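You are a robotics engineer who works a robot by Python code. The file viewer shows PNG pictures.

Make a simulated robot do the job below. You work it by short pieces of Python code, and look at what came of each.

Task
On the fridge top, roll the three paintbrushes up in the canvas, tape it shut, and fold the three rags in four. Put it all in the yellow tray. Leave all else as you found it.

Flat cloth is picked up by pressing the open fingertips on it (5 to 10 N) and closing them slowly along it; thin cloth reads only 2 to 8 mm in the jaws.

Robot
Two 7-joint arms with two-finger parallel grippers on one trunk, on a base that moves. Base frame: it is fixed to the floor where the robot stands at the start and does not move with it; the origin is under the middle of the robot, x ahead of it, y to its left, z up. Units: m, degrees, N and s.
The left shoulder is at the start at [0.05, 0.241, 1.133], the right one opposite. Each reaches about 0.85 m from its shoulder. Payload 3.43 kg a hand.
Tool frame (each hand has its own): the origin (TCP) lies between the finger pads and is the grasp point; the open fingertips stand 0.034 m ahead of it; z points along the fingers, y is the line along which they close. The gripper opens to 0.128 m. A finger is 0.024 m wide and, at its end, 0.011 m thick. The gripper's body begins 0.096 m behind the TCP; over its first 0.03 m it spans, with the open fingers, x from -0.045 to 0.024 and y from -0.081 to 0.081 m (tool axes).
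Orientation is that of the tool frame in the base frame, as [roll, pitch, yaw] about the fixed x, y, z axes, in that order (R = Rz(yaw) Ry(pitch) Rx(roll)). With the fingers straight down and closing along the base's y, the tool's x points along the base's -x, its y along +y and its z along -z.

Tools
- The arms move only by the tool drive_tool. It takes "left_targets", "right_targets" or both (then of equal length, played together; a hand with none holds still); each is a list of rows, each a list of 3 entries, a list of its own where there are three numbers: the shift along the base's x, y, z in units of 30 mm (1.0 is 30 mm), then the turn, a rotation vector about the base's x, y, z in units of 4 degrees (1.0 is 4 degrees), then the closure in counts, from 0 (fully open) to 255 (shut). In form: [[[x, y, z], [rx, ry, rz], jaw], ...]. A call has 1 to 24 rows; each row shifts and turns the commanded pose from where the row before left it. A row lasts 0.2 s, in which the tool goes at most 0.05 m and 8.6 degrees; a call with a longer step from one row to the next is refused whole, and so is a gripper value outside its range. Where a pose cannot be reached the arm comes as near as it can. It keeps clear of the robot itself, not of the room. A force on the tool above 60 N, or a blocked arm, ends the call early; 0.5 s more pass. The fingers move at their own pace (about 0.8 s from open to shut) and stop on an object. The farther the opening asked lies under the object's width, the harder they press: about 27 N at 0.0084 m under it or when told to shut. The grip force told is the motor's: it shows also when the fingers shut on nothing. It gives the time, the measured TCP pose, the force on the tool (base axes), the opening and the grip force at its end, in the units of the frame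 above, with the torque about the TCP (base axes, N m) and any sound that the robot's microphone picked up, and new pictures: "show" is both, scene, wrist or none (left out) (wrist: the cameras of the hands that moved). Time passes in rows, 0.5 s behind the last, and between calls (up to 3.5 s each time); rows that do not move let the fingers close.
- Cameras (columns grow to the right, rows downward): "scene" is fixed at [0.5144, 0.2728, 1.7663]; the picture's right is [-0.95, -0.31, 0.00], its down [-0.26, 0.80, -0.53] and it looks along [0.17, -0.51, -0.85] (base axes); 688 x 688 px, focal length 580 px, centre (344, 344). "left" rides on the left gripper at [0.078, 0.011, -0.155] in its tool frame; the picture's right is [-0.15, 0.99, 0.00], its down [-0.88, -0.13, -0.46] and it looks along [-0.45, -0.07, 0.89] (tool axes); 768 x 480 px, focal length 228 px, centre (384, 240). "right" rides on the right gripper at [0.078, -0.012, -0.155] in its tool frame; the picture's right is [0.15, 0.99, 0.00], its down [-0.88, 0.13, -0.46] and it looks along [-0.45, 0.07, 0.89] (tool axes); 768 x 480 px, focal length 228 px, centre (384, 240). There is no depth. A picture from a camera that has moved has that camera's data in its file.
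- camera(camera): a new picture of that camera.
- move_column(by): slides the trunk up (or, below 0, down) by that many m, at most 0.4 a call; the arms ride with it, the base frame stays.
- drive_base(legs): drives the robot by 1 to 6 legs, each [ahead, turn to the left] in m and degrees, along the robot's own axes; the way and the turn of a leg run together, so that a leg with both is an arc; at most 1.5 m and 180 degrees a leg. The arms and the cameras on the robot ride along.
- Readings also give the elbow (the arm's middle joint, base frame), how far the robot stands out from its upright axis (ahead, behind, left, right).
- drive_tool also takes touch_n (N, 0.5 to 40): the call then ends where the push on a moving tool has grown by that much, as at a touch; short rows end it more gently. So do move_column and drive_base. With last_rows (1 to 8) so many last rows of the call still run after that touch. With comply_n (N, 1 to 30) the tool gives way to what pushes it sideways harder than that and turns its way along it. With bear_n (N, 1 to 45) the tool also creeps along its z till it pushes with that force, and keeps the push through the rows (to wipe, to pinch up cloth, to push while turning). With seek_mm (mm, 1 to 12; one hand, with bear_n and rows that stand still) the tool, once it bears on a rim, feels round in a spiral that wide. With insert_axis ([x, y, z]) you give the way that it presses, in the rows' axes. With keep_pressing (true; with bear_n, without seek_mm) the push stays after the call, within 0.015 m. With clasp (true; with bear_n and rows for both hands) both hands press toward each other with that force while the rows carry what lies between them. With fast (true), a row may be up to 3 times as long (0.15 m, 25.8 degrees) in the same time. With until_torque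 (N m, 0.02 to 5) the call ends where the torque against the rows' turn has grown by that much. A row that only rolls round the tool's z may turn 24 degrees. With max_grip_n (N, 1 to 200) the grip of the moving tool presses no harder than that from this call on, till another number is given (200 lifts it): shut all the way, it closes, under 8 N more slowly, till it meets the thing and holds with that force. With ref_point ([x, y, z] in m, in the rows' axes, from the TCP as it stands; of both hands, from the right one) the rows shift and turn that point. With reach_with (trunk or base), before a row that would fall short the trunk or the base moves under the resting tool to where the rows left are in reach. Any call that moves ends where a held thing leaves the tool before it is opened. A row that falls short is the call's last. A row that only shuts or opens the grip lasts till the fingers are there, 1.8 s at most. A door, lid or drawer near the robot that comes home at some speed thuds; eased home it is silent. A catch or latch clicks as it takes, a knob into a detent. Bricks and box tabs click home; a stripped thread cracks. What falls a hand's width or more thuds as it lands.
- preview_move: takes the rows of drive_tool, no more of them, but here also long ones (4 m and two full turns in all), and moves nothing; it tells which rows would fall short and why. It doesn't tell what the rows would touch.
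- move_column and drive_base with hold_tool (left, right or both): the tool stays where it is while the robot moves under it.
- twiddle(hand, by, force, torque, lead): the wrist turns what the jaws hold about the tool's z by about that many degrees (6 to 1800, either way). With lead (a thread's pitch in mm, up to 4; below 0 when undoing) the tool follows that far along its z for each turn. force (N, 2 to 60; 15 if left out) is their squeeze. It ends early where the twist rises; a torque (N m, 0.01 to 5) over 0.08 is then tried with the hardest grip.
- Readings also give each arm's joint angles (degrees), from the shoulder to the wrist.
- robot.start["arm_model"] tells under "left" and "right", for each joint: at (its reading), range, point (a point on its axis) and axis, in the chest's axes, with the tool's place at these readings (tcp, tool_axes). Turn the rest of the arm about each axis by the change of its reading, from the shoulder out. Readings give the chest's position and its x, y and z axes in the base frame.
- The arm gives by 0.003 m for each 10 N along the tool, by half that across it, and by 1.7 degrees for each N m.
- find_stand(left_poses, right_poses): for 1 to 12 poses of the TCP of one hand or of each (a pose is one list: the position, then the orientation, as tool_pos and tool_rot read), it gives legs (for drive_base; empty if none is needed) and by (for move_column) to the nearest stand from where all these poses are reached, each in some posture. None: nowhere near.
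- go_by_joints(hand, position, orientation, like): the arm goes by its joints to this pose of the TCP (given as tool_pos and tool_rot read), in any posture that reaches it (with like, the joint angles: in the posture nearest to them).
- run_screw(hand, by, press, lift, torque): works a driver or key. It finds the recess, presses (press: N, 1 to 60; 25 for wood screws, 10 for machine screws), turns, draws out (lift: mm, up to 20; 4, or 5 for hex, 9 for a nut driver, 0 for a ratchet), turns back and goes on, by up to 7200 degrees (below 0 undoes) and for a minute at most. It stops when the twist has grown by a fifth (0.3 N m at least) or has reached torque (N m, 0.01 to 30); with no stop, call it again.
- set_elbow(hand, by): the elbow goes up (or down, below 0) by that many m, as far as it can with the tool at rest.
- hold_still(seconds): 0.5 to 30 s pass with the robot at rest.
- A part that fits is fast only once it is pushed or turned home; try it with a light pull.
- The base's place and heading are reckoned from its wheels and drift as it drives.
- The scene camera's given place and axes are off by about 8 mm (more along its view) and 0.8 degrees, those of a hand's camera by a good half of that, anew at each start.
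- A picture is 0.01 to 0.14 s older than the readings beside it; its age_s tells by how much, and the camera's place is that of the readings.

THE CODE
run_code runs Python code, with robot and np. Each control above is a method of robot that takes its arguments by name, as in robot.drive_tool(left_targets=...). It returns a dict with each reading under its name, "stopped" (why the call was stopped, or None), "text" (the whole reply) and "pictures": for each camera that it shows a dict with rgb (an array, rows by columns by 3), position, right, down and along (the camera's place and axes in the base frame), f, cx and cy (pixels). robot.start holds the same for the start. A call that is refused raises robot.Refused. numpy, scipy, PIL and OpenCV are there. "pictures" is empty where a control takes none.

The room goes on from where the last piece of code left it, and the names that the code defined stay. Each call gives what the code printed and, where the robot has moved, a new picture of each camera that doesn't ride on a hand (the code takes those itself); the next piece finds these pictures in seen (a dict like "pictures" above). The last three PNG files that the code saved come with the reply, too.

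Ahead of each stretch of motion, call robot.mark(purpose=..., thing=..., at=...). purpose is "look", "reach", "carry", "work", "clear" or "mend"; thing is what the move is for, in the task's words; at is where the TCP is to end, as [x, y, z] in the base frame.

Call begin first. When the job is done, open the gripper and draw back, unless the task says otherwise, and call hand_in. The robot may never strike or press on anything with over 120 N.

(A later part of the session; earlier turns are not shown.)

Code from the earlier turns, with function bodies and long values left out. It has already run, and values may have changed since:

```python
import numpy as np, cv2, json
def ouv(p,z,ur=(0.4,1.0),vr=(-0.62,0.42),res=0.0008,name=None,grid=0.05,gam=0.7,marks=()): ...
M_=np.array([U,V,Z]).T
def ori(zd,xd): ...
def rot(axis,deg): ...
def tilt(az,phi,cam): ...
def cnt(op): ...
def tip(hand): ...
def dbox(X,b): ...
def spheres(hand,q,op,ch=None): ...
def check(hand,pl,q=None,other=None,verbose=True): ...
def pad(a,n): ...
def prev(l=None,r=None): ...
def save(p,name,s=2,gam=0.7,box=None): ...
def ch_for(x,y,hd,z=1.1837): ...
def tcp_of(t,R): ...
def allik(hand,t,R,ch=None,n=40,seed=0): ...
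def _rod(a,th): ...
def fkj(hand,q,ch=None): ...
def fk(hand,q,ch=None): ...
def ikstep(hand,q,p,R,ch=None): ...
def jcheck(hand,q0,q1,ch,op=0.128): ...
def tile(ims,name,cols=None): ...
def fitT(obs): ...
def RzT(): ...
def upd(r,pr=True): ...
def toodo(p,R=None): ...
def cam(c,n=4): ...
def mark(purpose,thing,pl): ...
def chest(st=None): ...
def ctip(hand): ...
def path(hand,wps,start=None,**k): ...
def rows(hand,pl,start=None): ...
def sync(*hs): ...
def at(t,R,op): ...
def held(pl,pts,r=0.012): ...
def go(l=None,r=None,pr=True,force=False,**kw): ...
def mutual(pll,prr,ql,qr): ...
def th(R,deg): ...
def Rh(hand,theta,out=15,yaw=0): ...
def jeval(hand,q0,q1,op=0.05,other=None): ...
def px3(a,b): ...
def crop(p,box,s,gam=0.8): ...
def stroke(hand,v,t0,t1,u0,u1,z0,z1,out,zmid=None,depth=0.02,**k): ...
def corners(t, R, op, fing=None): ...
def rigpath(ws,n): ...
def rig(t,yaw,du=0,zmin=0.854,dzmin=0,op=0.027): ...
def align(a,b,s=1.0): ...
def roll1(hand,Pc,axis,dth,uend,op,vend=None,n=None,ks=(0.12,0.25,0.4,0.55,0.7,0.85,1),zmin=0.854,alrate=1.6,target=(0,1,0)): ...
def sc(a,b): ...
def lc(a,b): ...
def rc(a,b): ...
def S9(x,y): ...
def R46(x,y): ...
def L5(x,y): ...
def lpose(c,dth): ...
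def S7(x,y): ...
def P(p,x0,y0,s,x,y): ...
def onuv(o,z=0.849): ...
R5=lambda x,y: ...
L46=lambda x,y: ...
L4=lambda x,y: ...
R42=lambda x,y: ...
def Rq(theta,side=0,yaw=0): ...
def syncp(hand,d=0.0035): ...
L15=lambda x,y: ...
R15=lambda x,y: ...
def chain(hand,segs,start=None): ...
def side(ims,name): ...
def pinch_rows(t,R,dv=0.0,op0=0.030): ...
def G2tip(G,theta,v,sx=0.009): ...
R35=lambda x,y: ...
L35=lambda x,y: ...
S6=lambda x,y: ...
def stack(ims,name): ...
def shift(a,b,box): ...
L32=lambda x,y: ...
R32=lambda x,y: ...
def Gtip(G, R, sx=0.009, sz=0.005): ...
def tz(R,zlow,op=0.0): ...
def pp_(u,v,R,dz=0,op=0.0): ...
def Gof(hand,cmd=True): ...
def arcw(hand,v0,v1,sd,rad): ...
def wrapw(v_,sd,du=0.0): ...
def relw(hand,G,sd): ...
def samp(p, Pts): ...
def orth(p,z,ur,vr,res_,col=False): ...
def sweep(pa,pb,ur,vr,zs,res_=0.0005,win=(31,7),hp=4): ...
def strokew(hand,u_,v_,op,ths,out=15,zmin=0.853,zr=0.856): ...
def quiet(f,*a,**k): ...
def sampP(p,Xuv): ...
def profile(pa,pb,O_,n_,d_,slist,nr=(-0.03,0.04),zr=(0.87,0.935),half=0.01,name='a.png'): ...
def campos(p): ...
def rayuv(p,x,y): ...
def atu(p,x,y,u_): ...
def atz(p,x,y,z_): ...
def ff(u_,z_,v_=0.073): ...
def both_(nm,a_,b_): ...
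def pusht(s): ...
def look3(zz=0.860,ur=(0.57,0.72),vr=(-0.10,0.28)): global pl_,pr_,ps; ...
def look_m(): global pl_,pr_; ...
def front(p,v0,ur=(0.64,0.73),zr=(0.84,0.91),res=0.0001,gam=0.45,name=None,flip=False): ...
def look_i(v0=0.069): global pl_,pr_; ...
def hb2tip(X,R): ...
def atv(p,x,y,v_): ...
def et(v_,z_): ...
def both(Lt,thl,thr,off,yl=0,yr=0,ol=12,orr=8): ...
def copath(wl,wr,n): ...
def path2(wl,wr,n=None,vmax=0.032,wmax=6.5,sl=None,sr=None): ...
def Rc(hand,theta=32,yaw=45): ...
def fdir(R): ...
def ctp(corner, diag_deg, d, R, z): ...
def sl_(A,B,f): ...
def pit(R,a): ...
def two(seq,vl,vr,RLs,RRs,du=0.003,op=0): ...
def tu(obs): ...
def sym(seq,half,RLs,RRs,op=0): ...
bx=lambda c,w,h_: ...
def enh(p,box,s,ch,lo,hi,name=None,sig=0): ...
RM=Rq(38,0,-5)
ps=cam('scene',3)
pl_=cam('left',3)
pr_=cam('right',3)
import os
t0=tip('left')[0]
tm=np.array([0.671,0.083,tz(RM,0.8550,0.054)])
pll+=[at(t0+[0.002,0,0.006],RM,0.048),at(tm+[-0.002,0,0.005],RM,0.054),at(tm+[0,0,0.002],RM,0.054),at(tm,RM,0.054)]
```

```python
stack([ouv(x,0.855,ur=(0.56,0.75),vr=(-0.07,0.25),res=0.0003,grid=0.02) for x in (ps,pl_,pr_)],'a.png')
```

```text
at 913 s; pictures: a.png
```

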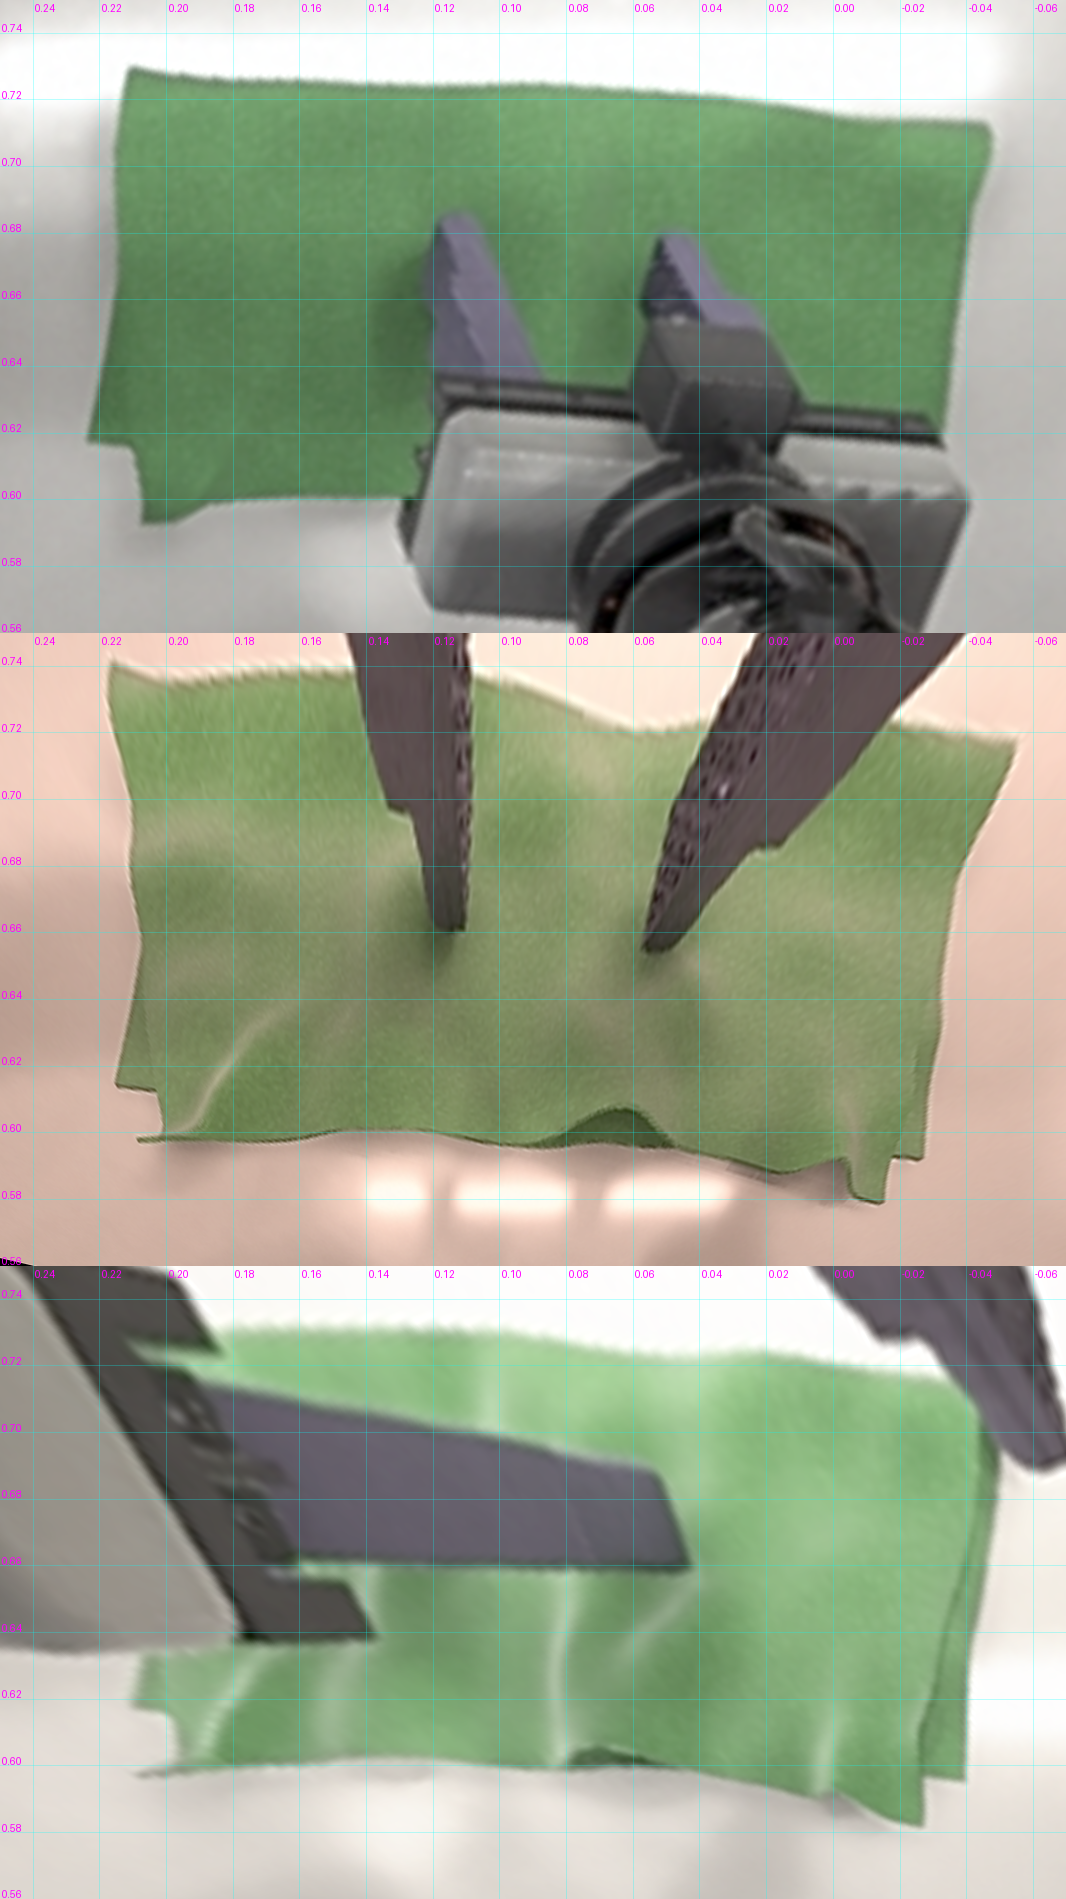

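```python
print('y axis',(M_.T@tip('left')[1][:,1]).round(4))
tm=np.array([0.672,0.078,tz(RM,0.8545,0.054)])
pll=[at(tm+[-0.001,0.004,0.004],RM,0.054),at(tm+[0,0,0.004],RM,0.054),at(tm,RM,0.054)]
mark('mend','green rag',pll)
r=go(l=pll,pr=False)
print('y axis',(M_.T@tip('left')[1][:,1]).round(4))
ops=[0.054]*4+list(np.linspace(0.05,0.014,10))+[0.0,0,0]
r=go(l=[at(tm,RM,o_) for o_ in ops],bear_n=9.5)
syncp('left',0.0035)
print('y axis',(M_.T@tip('left')[1][:,1]).round(4))
ps=cam('scene',3); pl_=cam('left',3); pr_=cam('right',3)
side([crop(pl_,(230,100,540,300),3,0.7),crop(pr_,(400,110,710,310),3,0.7)],'a.png')
```

```text
y axis [0.0806 0.9967 0.0069]
y axis [0.0806 0.9967 0.0069]
left tip [0.6774 0.077  0.8578] z [ 0.61 -0.05 -0.79] x [-0.79  0.07 -0.61] open 0.005 g 3.6 F [-1.6  0.6 11.1] elb [0.43 0.37 1.12] q [70, 21, -95, 99, 32, -72, 81]
right tip [ 0.6081 -0.1246  0.9609] z [ 0.43  0.08 -0.9 ] x [-0.88 -0.16 -0.44] open 0.0364 g 0.2 F [-2.1 -1.4  1.8] elb [ 0.41 -0.43  1.24] q [94, 50, -99, 124, 64, -75, 72]
t 925.0 chest [ 0.1184 -0.0014  1.2246]
  > left joints allow a turn about the tool's z of: [290.0, -150.0]
  > stops so far: 1
y axis [0.084  0.9964 0.0069]
at 925 s; pictures: scene, a.png
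```

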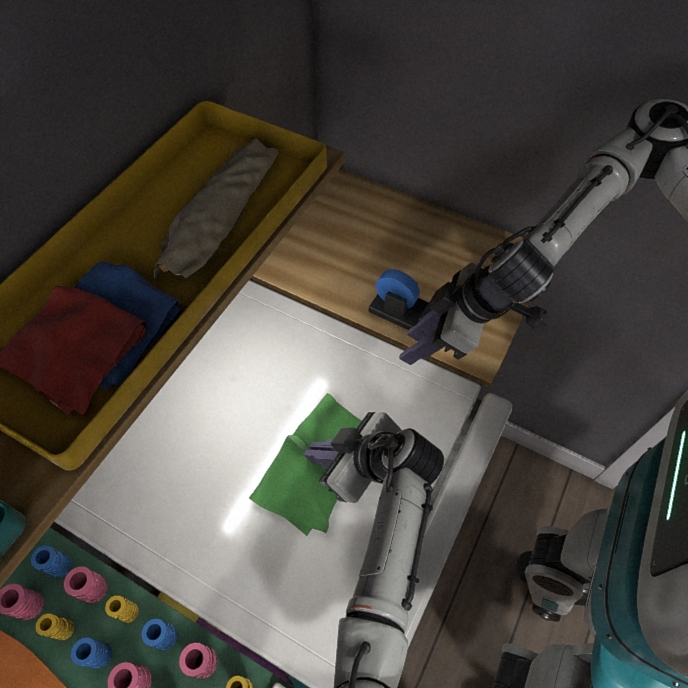

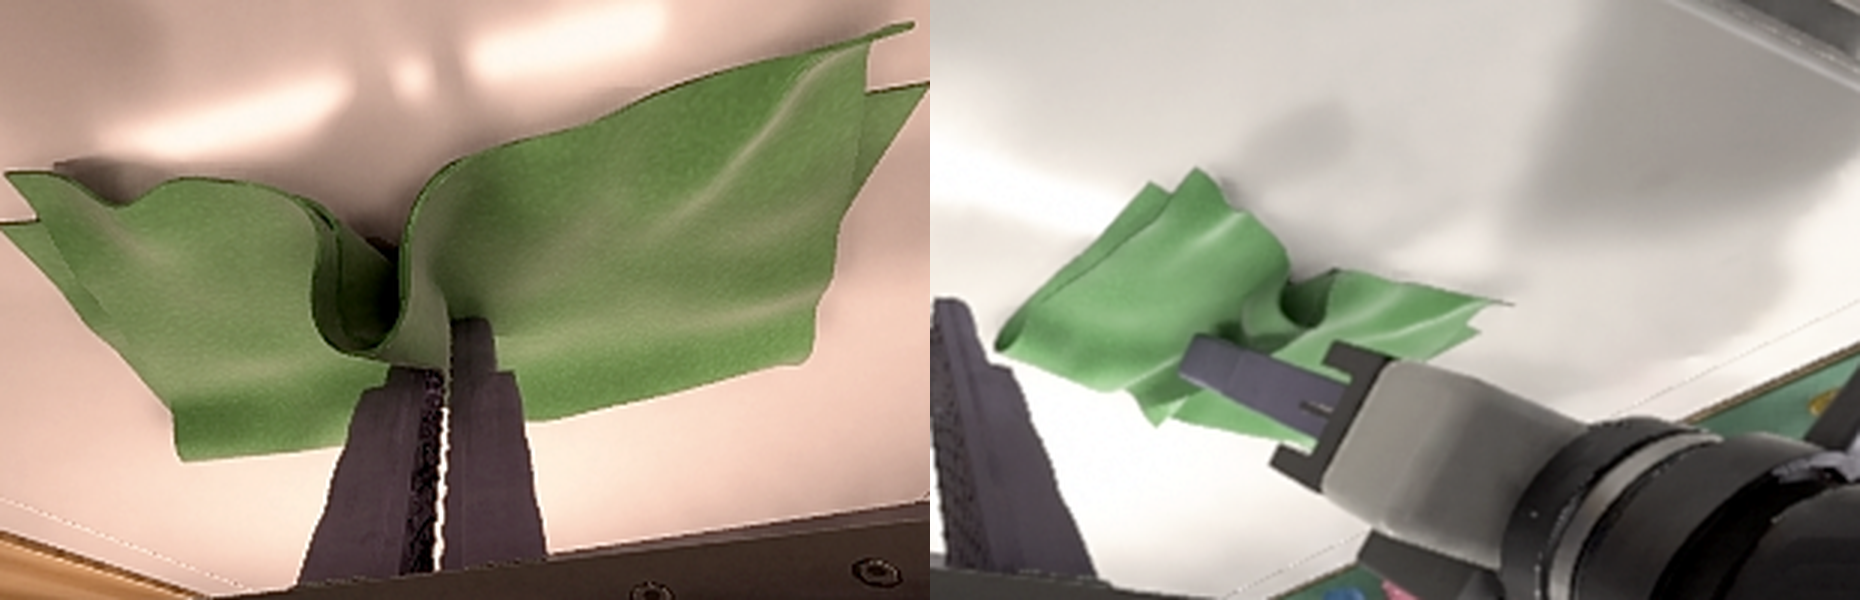

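```python
sync('left'); t0=tip('left')[0]
pll=[at(t0+[0,0,-0.0005],RM,0.0115),at(t0+[0,0,-0.0005],RM,0.0),at(t0+[0,0,-0.0005],RM,0.0)]
mark('mend','green rag',pll)
r=go(l=pll)
pl_=cam('left',3)
save(pl_,'a.png',4,box=(230,100,540,300))
```

```text
left tip [0.6773 0.0774 0.8578] z [ 0.62 -0.05 -0.78] x [-0.78  0.07 -0.62] open 0.0032 g 27.1 F [-1.8 -0.1 10.1] elb [0.42 0.38 1.12] q [70, 22, -95, 99, 31, -72, 81]
right tip [ 0.6082 -0.1245  0.9609] z [ 0.43  0.08 -0.9 ] x [-0.88 -0.16 -0.44] open 0.0364 g 0.1 F [-1.8 -1.7  2.7] elb [ 0.41 -0.43  1.24] q [94, 50, -99, 124, 64, -75, 72]
t 926.2 chest [ 0.1184 -0.0015  1.2247]
  > left joints allow a turn about the tool's z of: [290.0, -150.0]
  > stops so far: 1
at 926 s; pictures: scene, a.png
```

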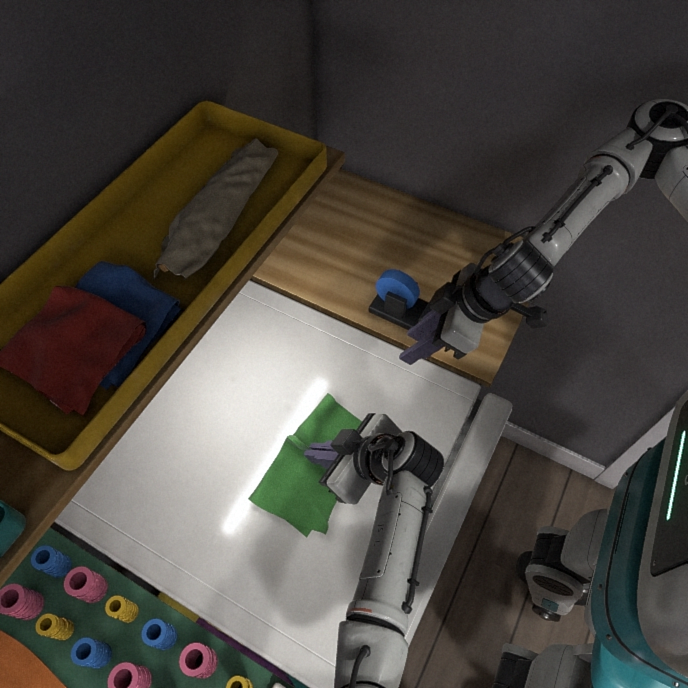

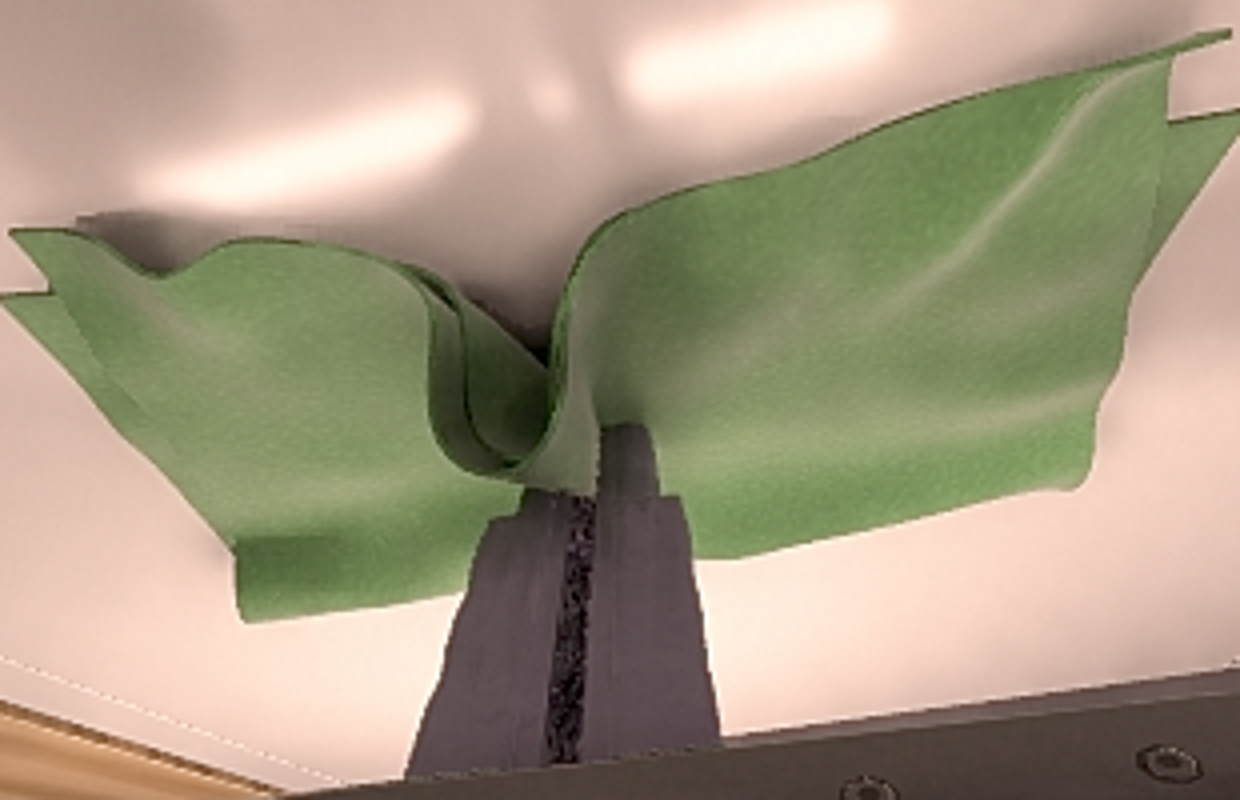

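```python
pll=path('left',[(np.array([0.675,0.077,0.88]),RM,0),(np.array([0.672,0.077,0.997]),RM,0)],n=10)
check('left',pll)
mark('work','green rag',pll)
r=go(l=pll)
ps=cam('scene',3); pl_=cam('left',5); pr_=cam('right',5)
side([crop(pl_,(300,40,440,230),5.5,0.7),crop(pr_,(450,165,640,355),5.5,0.7)],'a.png')
save(ps,'b.png',5,box=(250,340,450,540))
```

```text
left 10 rows err 0.0001 q_end [84, 23, -86, 107, 48, -84, 77] elb [0.44 0.38 1.19] wrist [0.51 0.09 1.21]
   near: {}
left tip [0.6709 0.0776 0.9916] z [ 0.61 -0.05 -0.79] x [-0.79  0.07 -0.61] open 0.0032 g 27.0 F [-0.7  1.6 -1. ] elb [0.44 0.38 1.19] q [82, 23, -85, 107, 47, -84, 76]
right tip [ 0.6088 -0.1244  0.9607] z [ 0.43  0.08 -0.9 ] x [-0.88 -0.16 -0.44] open 0.0364 g 0.0 F [-2.9 -1.4  2.1] elb [ 0.41 -0.43  1.24] q [94, 50, -99, 124, 64, -75, 72]
t 928.7 chest [ 0.1193 -0.0015  1.2251]
  > left joints allow a turn about the tool's z of: [280.0, -160.0]
  > stops so far: 1
at 929 s; pictures: scene, a.png, b.png
```

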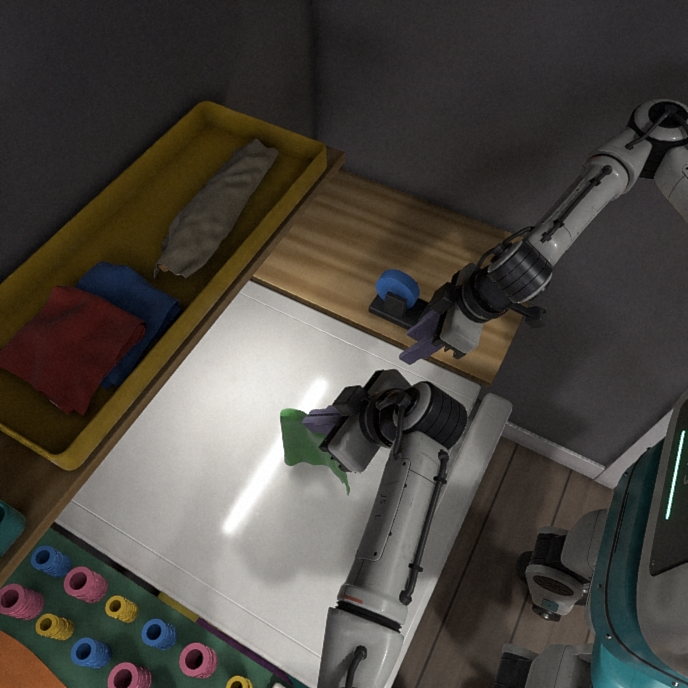

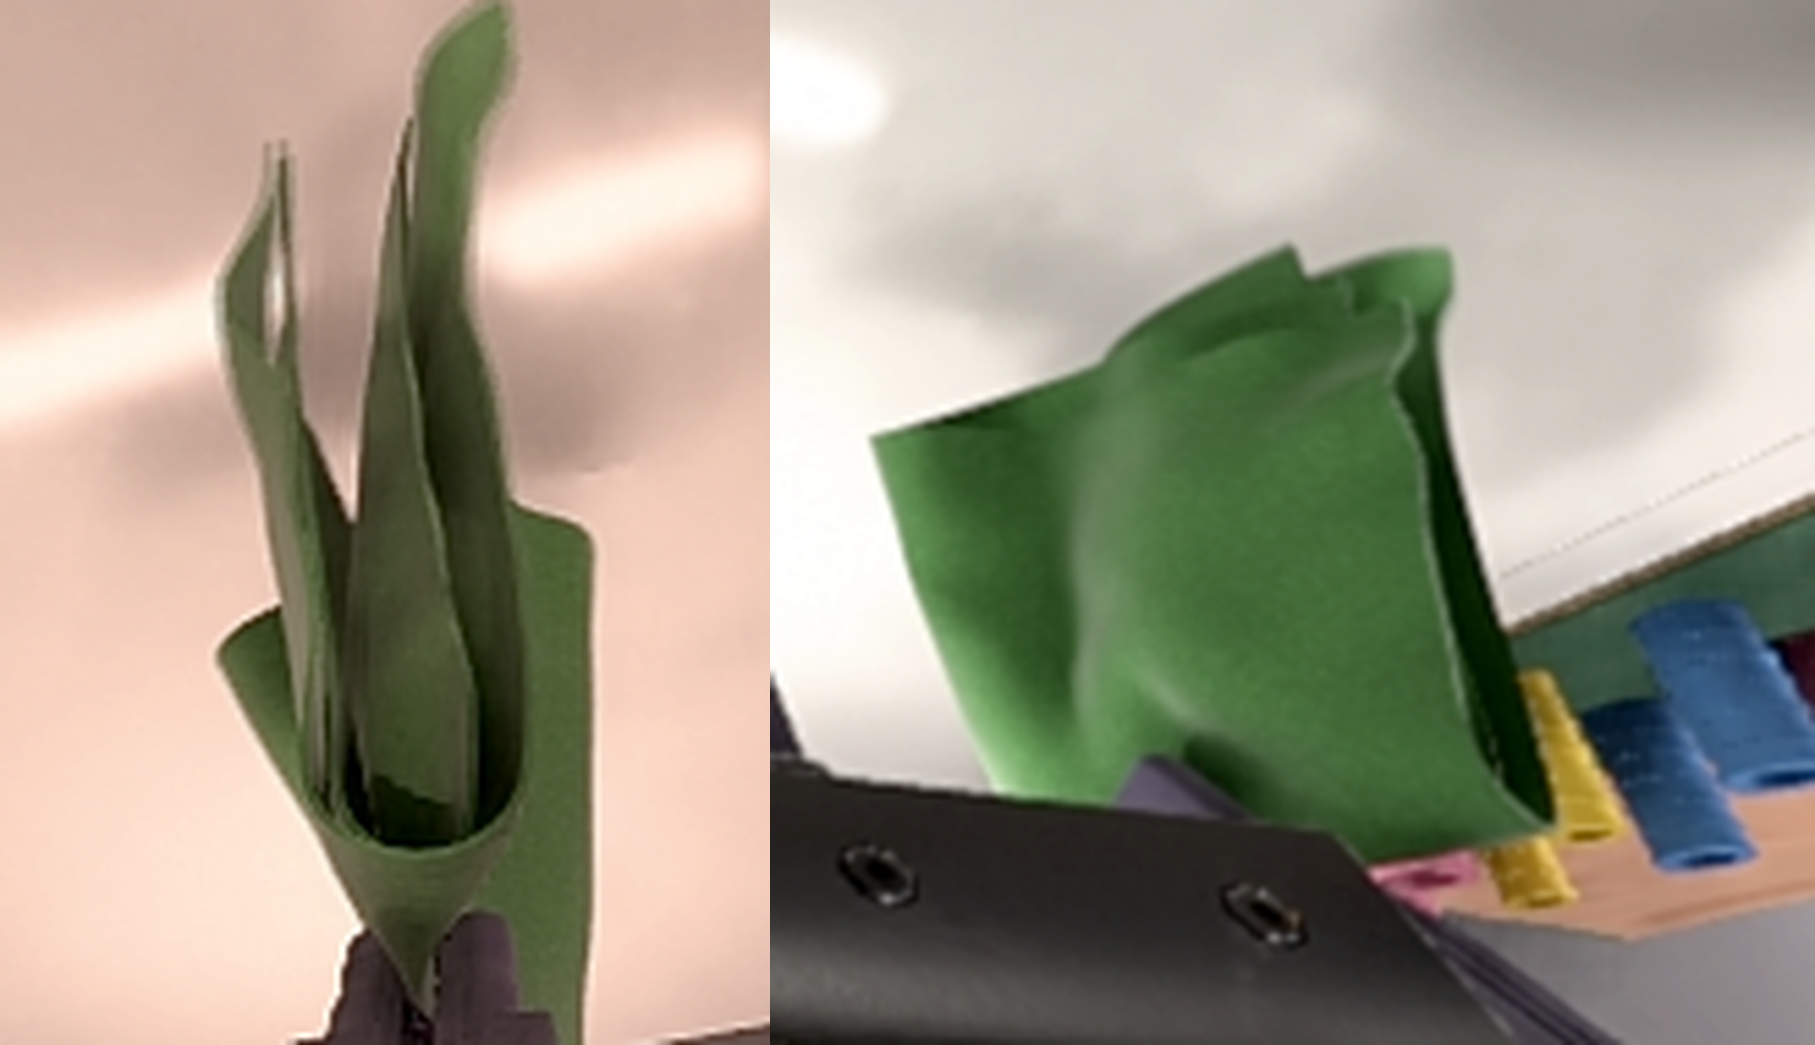

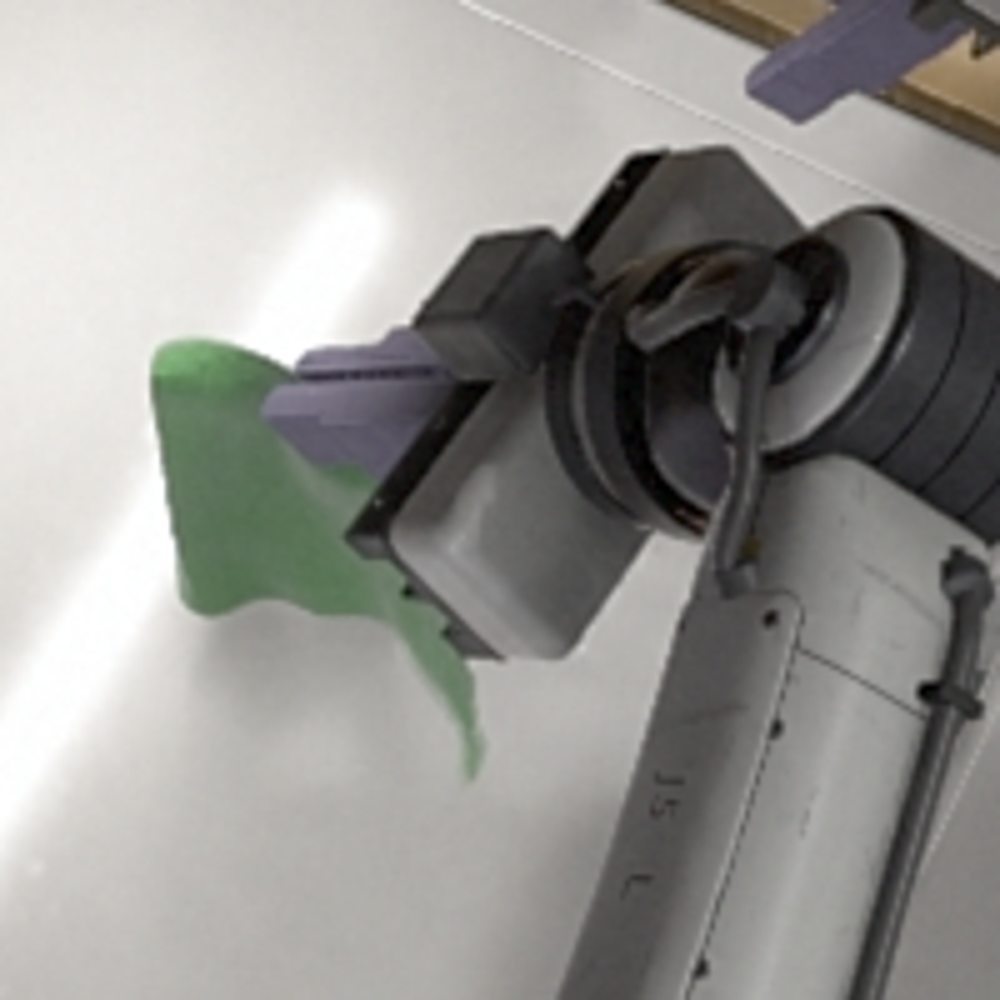

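```python
RM2=Rq(38,-15,-3)
pll=path('left',[(np.array([0.671,0.102,0.974]),RM,0),(np.array([0.668,0.168,0.94]),sl_(RM,RM2,0.5),0),(np.array([0.664,0.24,0.877]),RM2,0)],n=14)
check('left',pll)
mark('work','green rag',pll)
r=go(l=pll)
look3(0.857,ur=(0.56,0.75),vr=(0.06,0.30))
save(pl_,'b.png',4,box=(150,60,480,300))
```

```text
left 14 rows err 0.0001 q_end [66, 58, -88, 109, 50, -41, 53] elb [0.3  0.53 1.15] wrist [0.51 0.32 1.08]
   near: {}
left tip [0.663  0.2416 0.8719] z [ 0.58 -0.29 -0.77] x [-0.79  0.04 -0.61] open 0.0032 g 27.2 F [-1.7  0.2  0.8] elb [0.3  0.53 1.15] q [67, 58, -89, 109, 50, -41, 54]
right tip [ 0.6088 -0.1245  0.9604] z [ 0.43  0.08 -0.9 ] x [-0.88 -0.16 -0.44] open 0.0364 g 0.0 F [-2.3 -1.2  1.1] elb [ 0.41 -0.43  1.24] q [94, 50, -99, 124, 64, -75, 72]
t 932.2 chest [ 0.1193 -0.0015  1.2242]
  > left joints allow a turn about the tool's z of: [270.0, -190.0]
  > stops so far: 1
at 932 s; pictures: scene, a.png, b.png
```

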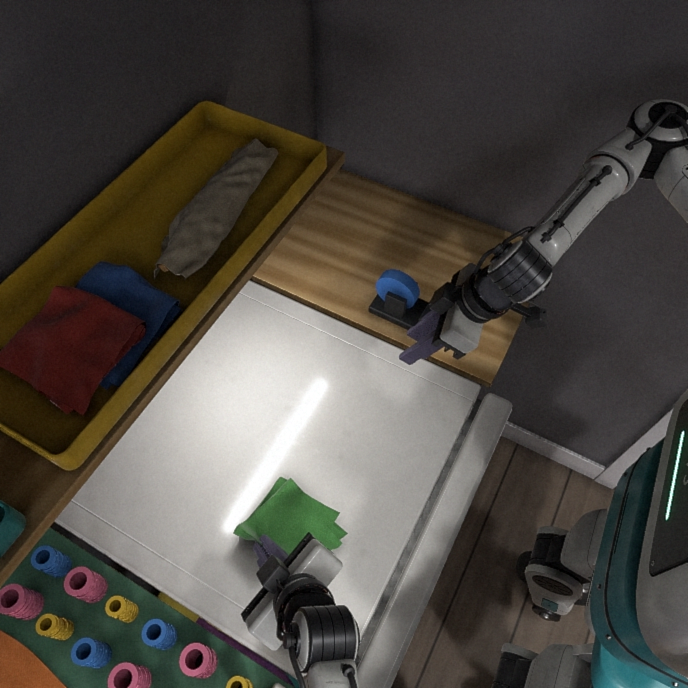

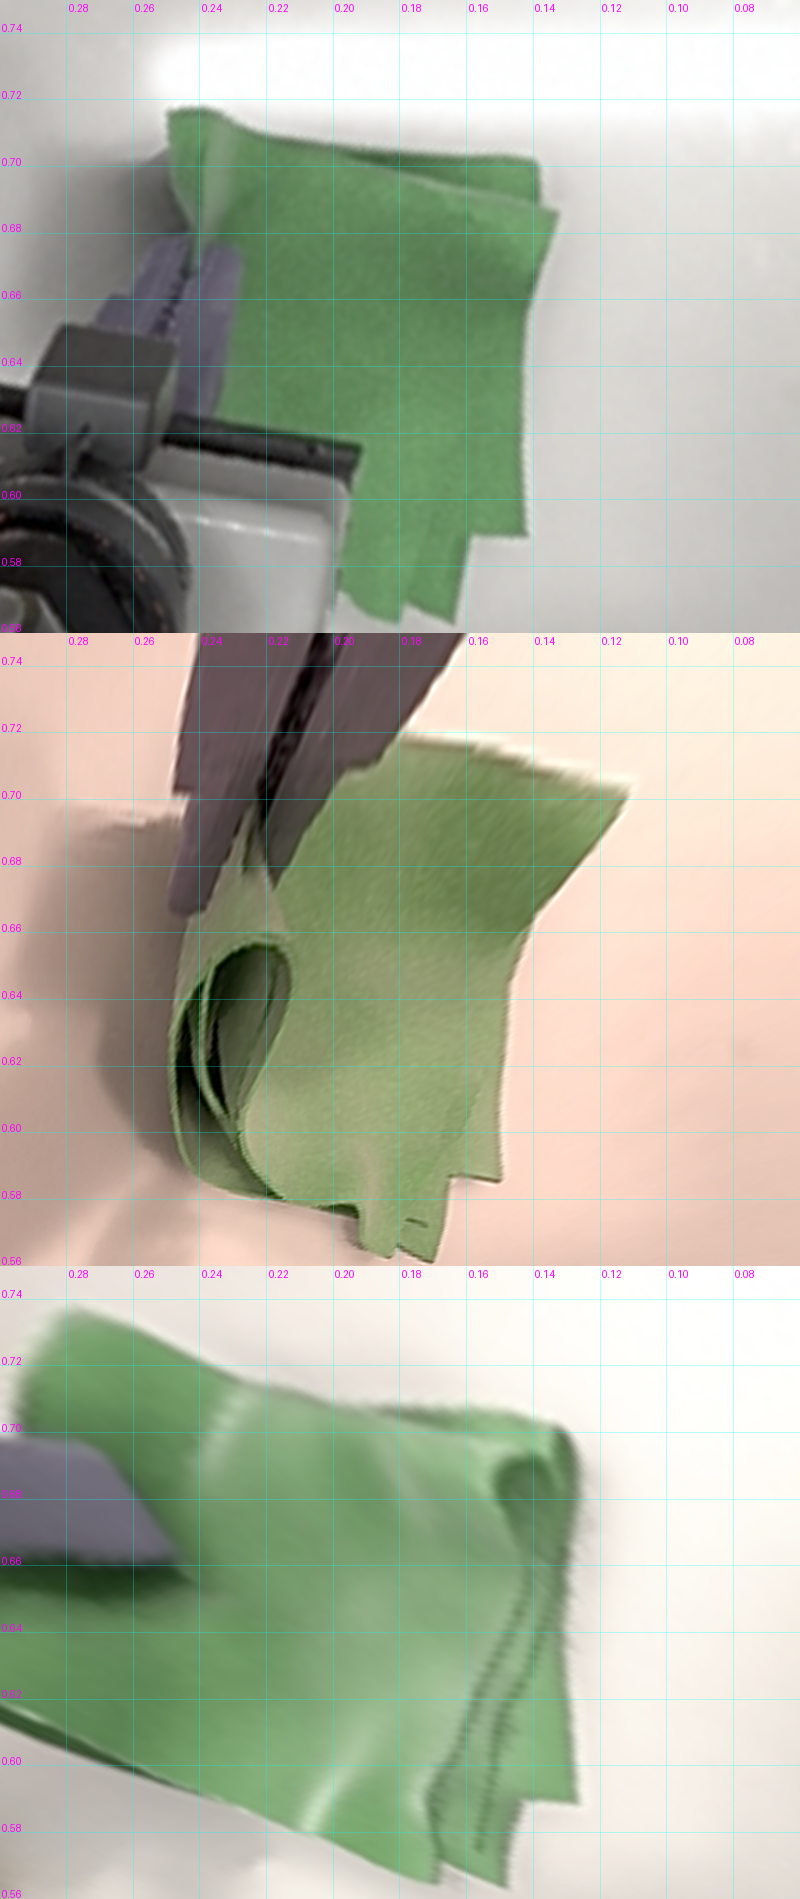

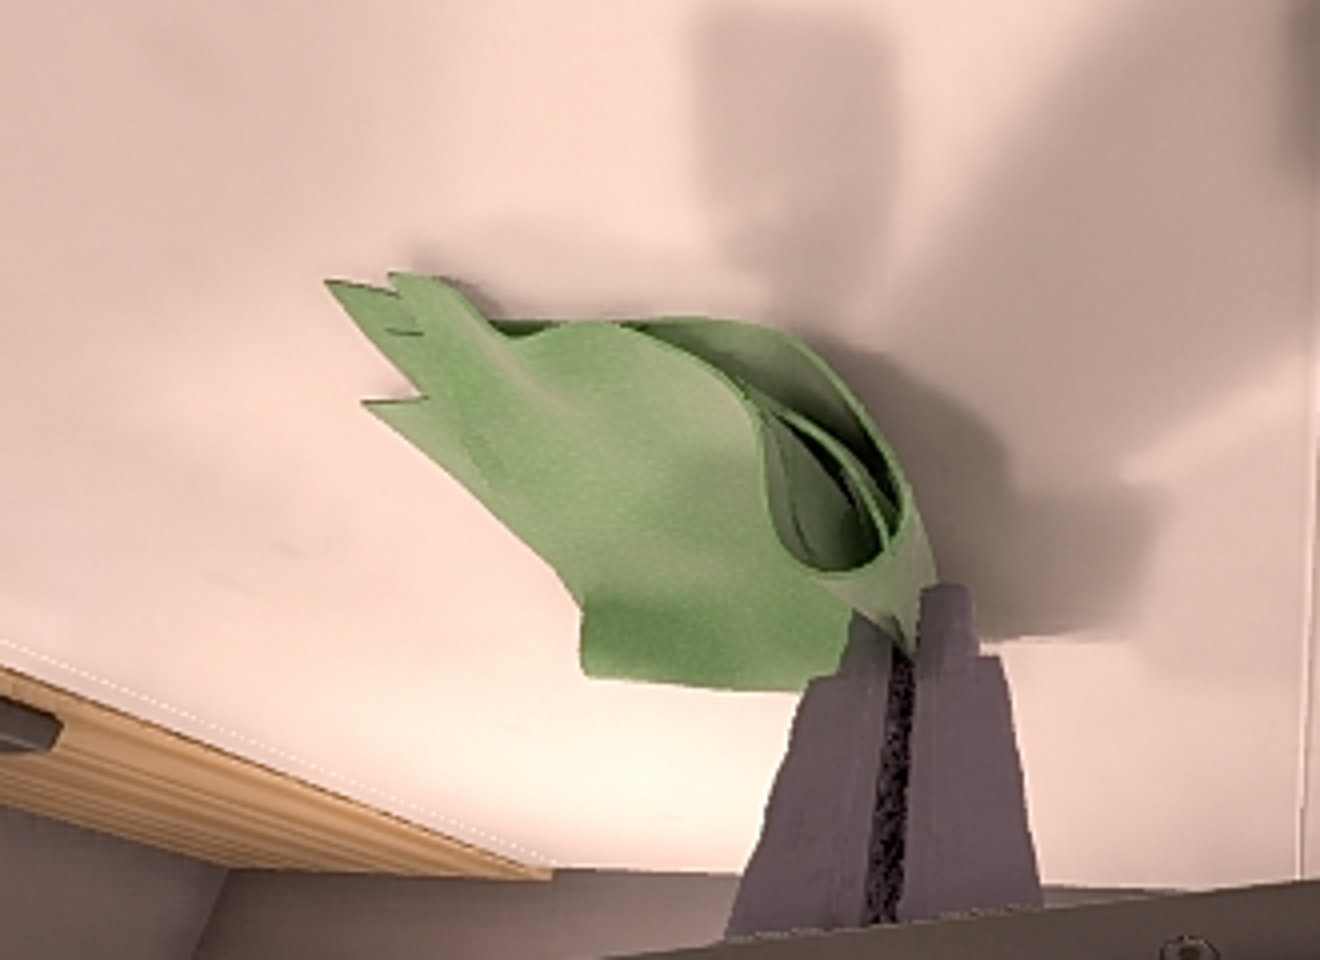

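```python
sync('left')
pll=path('left',[(np.array([0.666,0.218,0.915]),sl_(RM2,RM,0.4),0),(np.array([0.668,0.20,1.01]),RM,0),(np.array([0.675,0.175,1.22]),Rq(45,0,-3),0),(np.array([0.71,0.155,1.335]),Rq(52,0,-2),0),(np.array([0.785,0.14,1.372]),Rq(57,0,-2),0),(np.array([0.885,0.132,1.368]),Rq(61,0,-2),0),(np.array([0.912,0.13,1.35]),Rq(62,0,-2),0)],vmax=0.034)
ql=check('left',pll)
p2=path('left',[(np.array([0.914,0.155,1.325]),Rq(59,0,-2),0),(np.array([0.916,0.22,1.28]),Rq(54,5,-1),0),(np.array([0.918,0.286,1.215]),Rq(50,12,0),0)],start=(np.array([0.912,0.13,1.35]),Rq(62,0,-2),0),vmax=0.016)
check('left',p2,q=ql[-1])
mark('carry','green rag',pll)
r=go(l=pll)
ps=cam('scene',3); pl_=cam('left',4)
save(pl_,'a.png',4,box=(230,0,560,280))
```

```text
left 23 rows err 0.0001 q_end [111, 2, -73, 36, 57, -63, 32] elb [0.44 0.27 1.34] wrist [0.67 0.14 1.48]
   near: {}
left 15 rows err 0.0002 q_end [102, 13, -79, 41, 54, -69, 32] elb [0.45 0.33 1.29] wrist [0.72 0.23 1.38]
   near: {'traywall': (0.047, 'fing', 14)}
left tip [0.9122 0.1297 1.3496] z [ 0.88 -0.03 -0.47] x [-0.47  0.02 -0.88] open 0.0032 g 27.1 F [-1.8  2.2  0.9] elb [0.44 0.27 1.34] q [111, 2, -73, 37, 57, -63, 32]
right tip [ 0.6088 -0.1244  0.9604] z [ 0.43  0.08 -0.9 ] x [-0.88 -0.16 -0.44] open 0.0364 g 0.0 F [-2.7 -2.2  2.4] elb [ 0.41 -0.43  1.24] q [94, 50, -99, 124, 64, -75, 72]
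t 937.2 chest [ 0.1194 -0.0015  1.2252]
  > left joints allow a turn about the tool's z of: [200.0, -150.0]
  > stops so far: 1
at 937 s; pictures: scene, a.png
```

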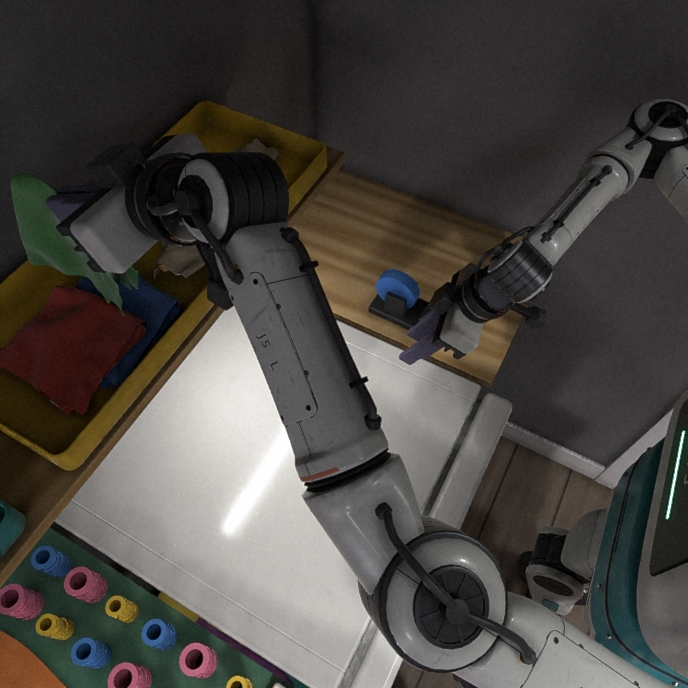

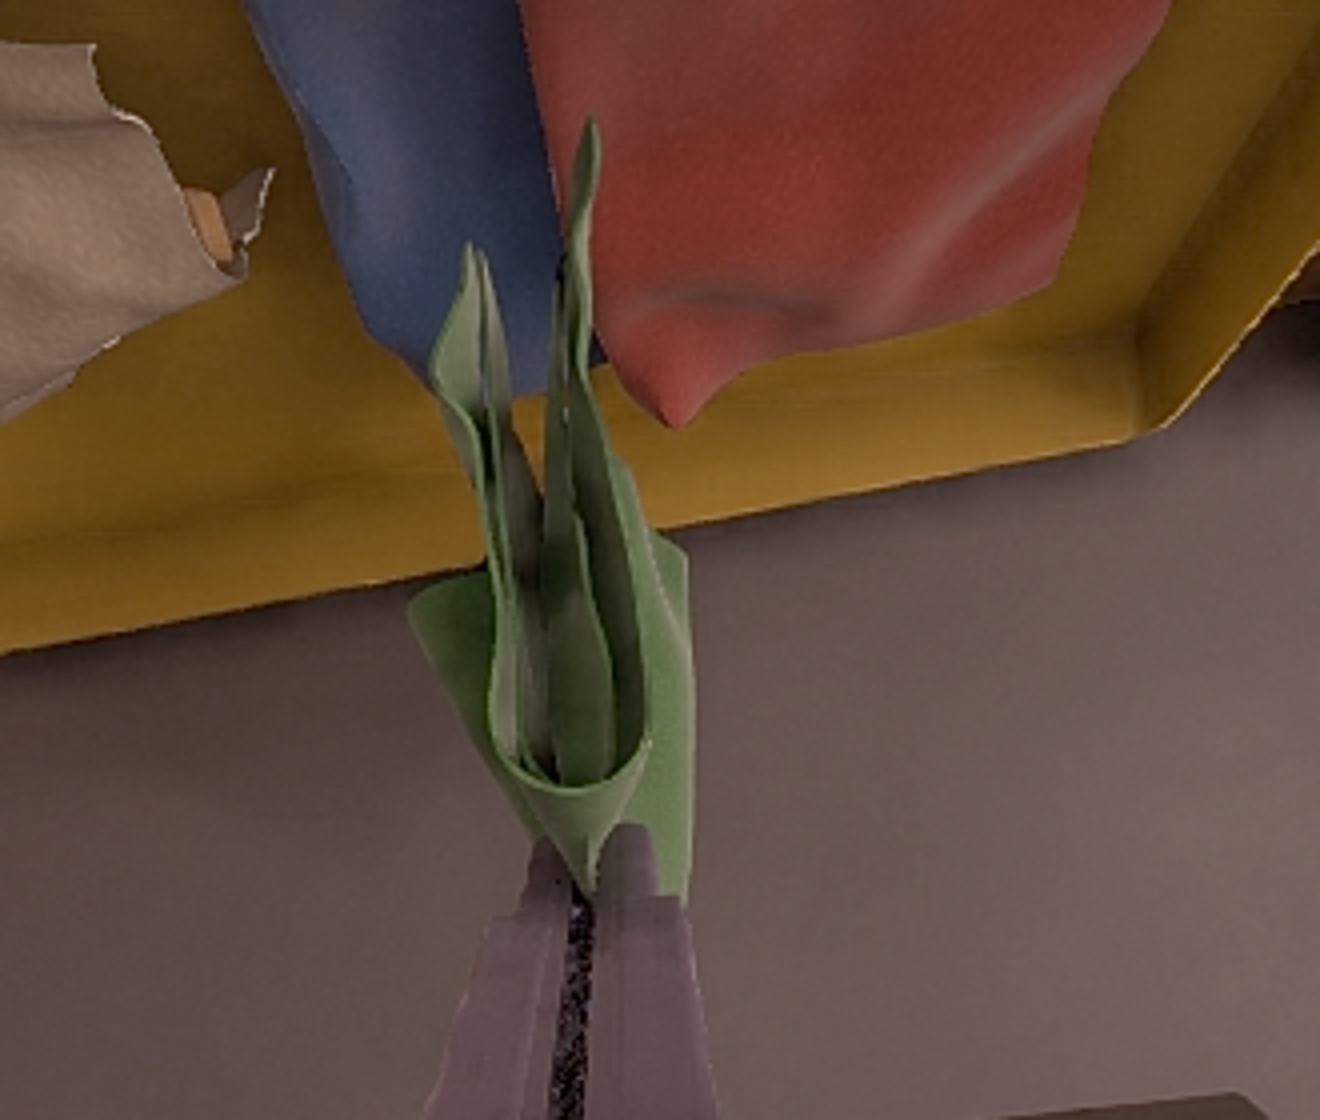

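```python
ps=cam('scene',1); pl_=cam('left',1)
save(ps,'a.png',1.5)
save(ps,'b.png',6,box=(0,240,200,480))
save(pl_,'c.png',2)
print(tip('left'),tip('right'))
print(len(p2)); 
for w in p2[::3]: print(np.round(w[0],3), w[2] if len(w)>2 else None)
import inspect
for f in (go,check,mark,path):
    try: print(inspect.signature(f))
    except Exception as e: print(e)
```

```text
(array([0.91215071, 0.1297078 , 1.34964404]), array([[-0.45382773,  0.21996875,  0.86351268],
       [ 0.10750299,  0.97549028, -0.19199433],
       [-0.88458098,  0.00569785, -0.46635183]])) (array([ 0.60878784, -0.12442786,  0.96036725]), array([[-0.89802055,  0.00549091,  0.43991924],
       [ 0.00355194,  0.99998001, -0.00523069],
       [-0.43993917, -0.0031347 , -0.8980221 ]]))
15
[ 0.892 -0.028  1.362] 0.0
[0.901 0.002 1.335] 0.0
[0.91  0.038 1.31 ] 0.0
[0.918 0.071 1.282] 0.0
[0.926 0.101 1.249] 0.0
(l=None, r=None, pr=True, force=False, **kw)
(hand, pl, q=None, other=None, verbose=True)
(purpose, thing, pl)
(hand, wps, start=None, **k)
at 937 s; pictures: a.png, b.png, c.png
```

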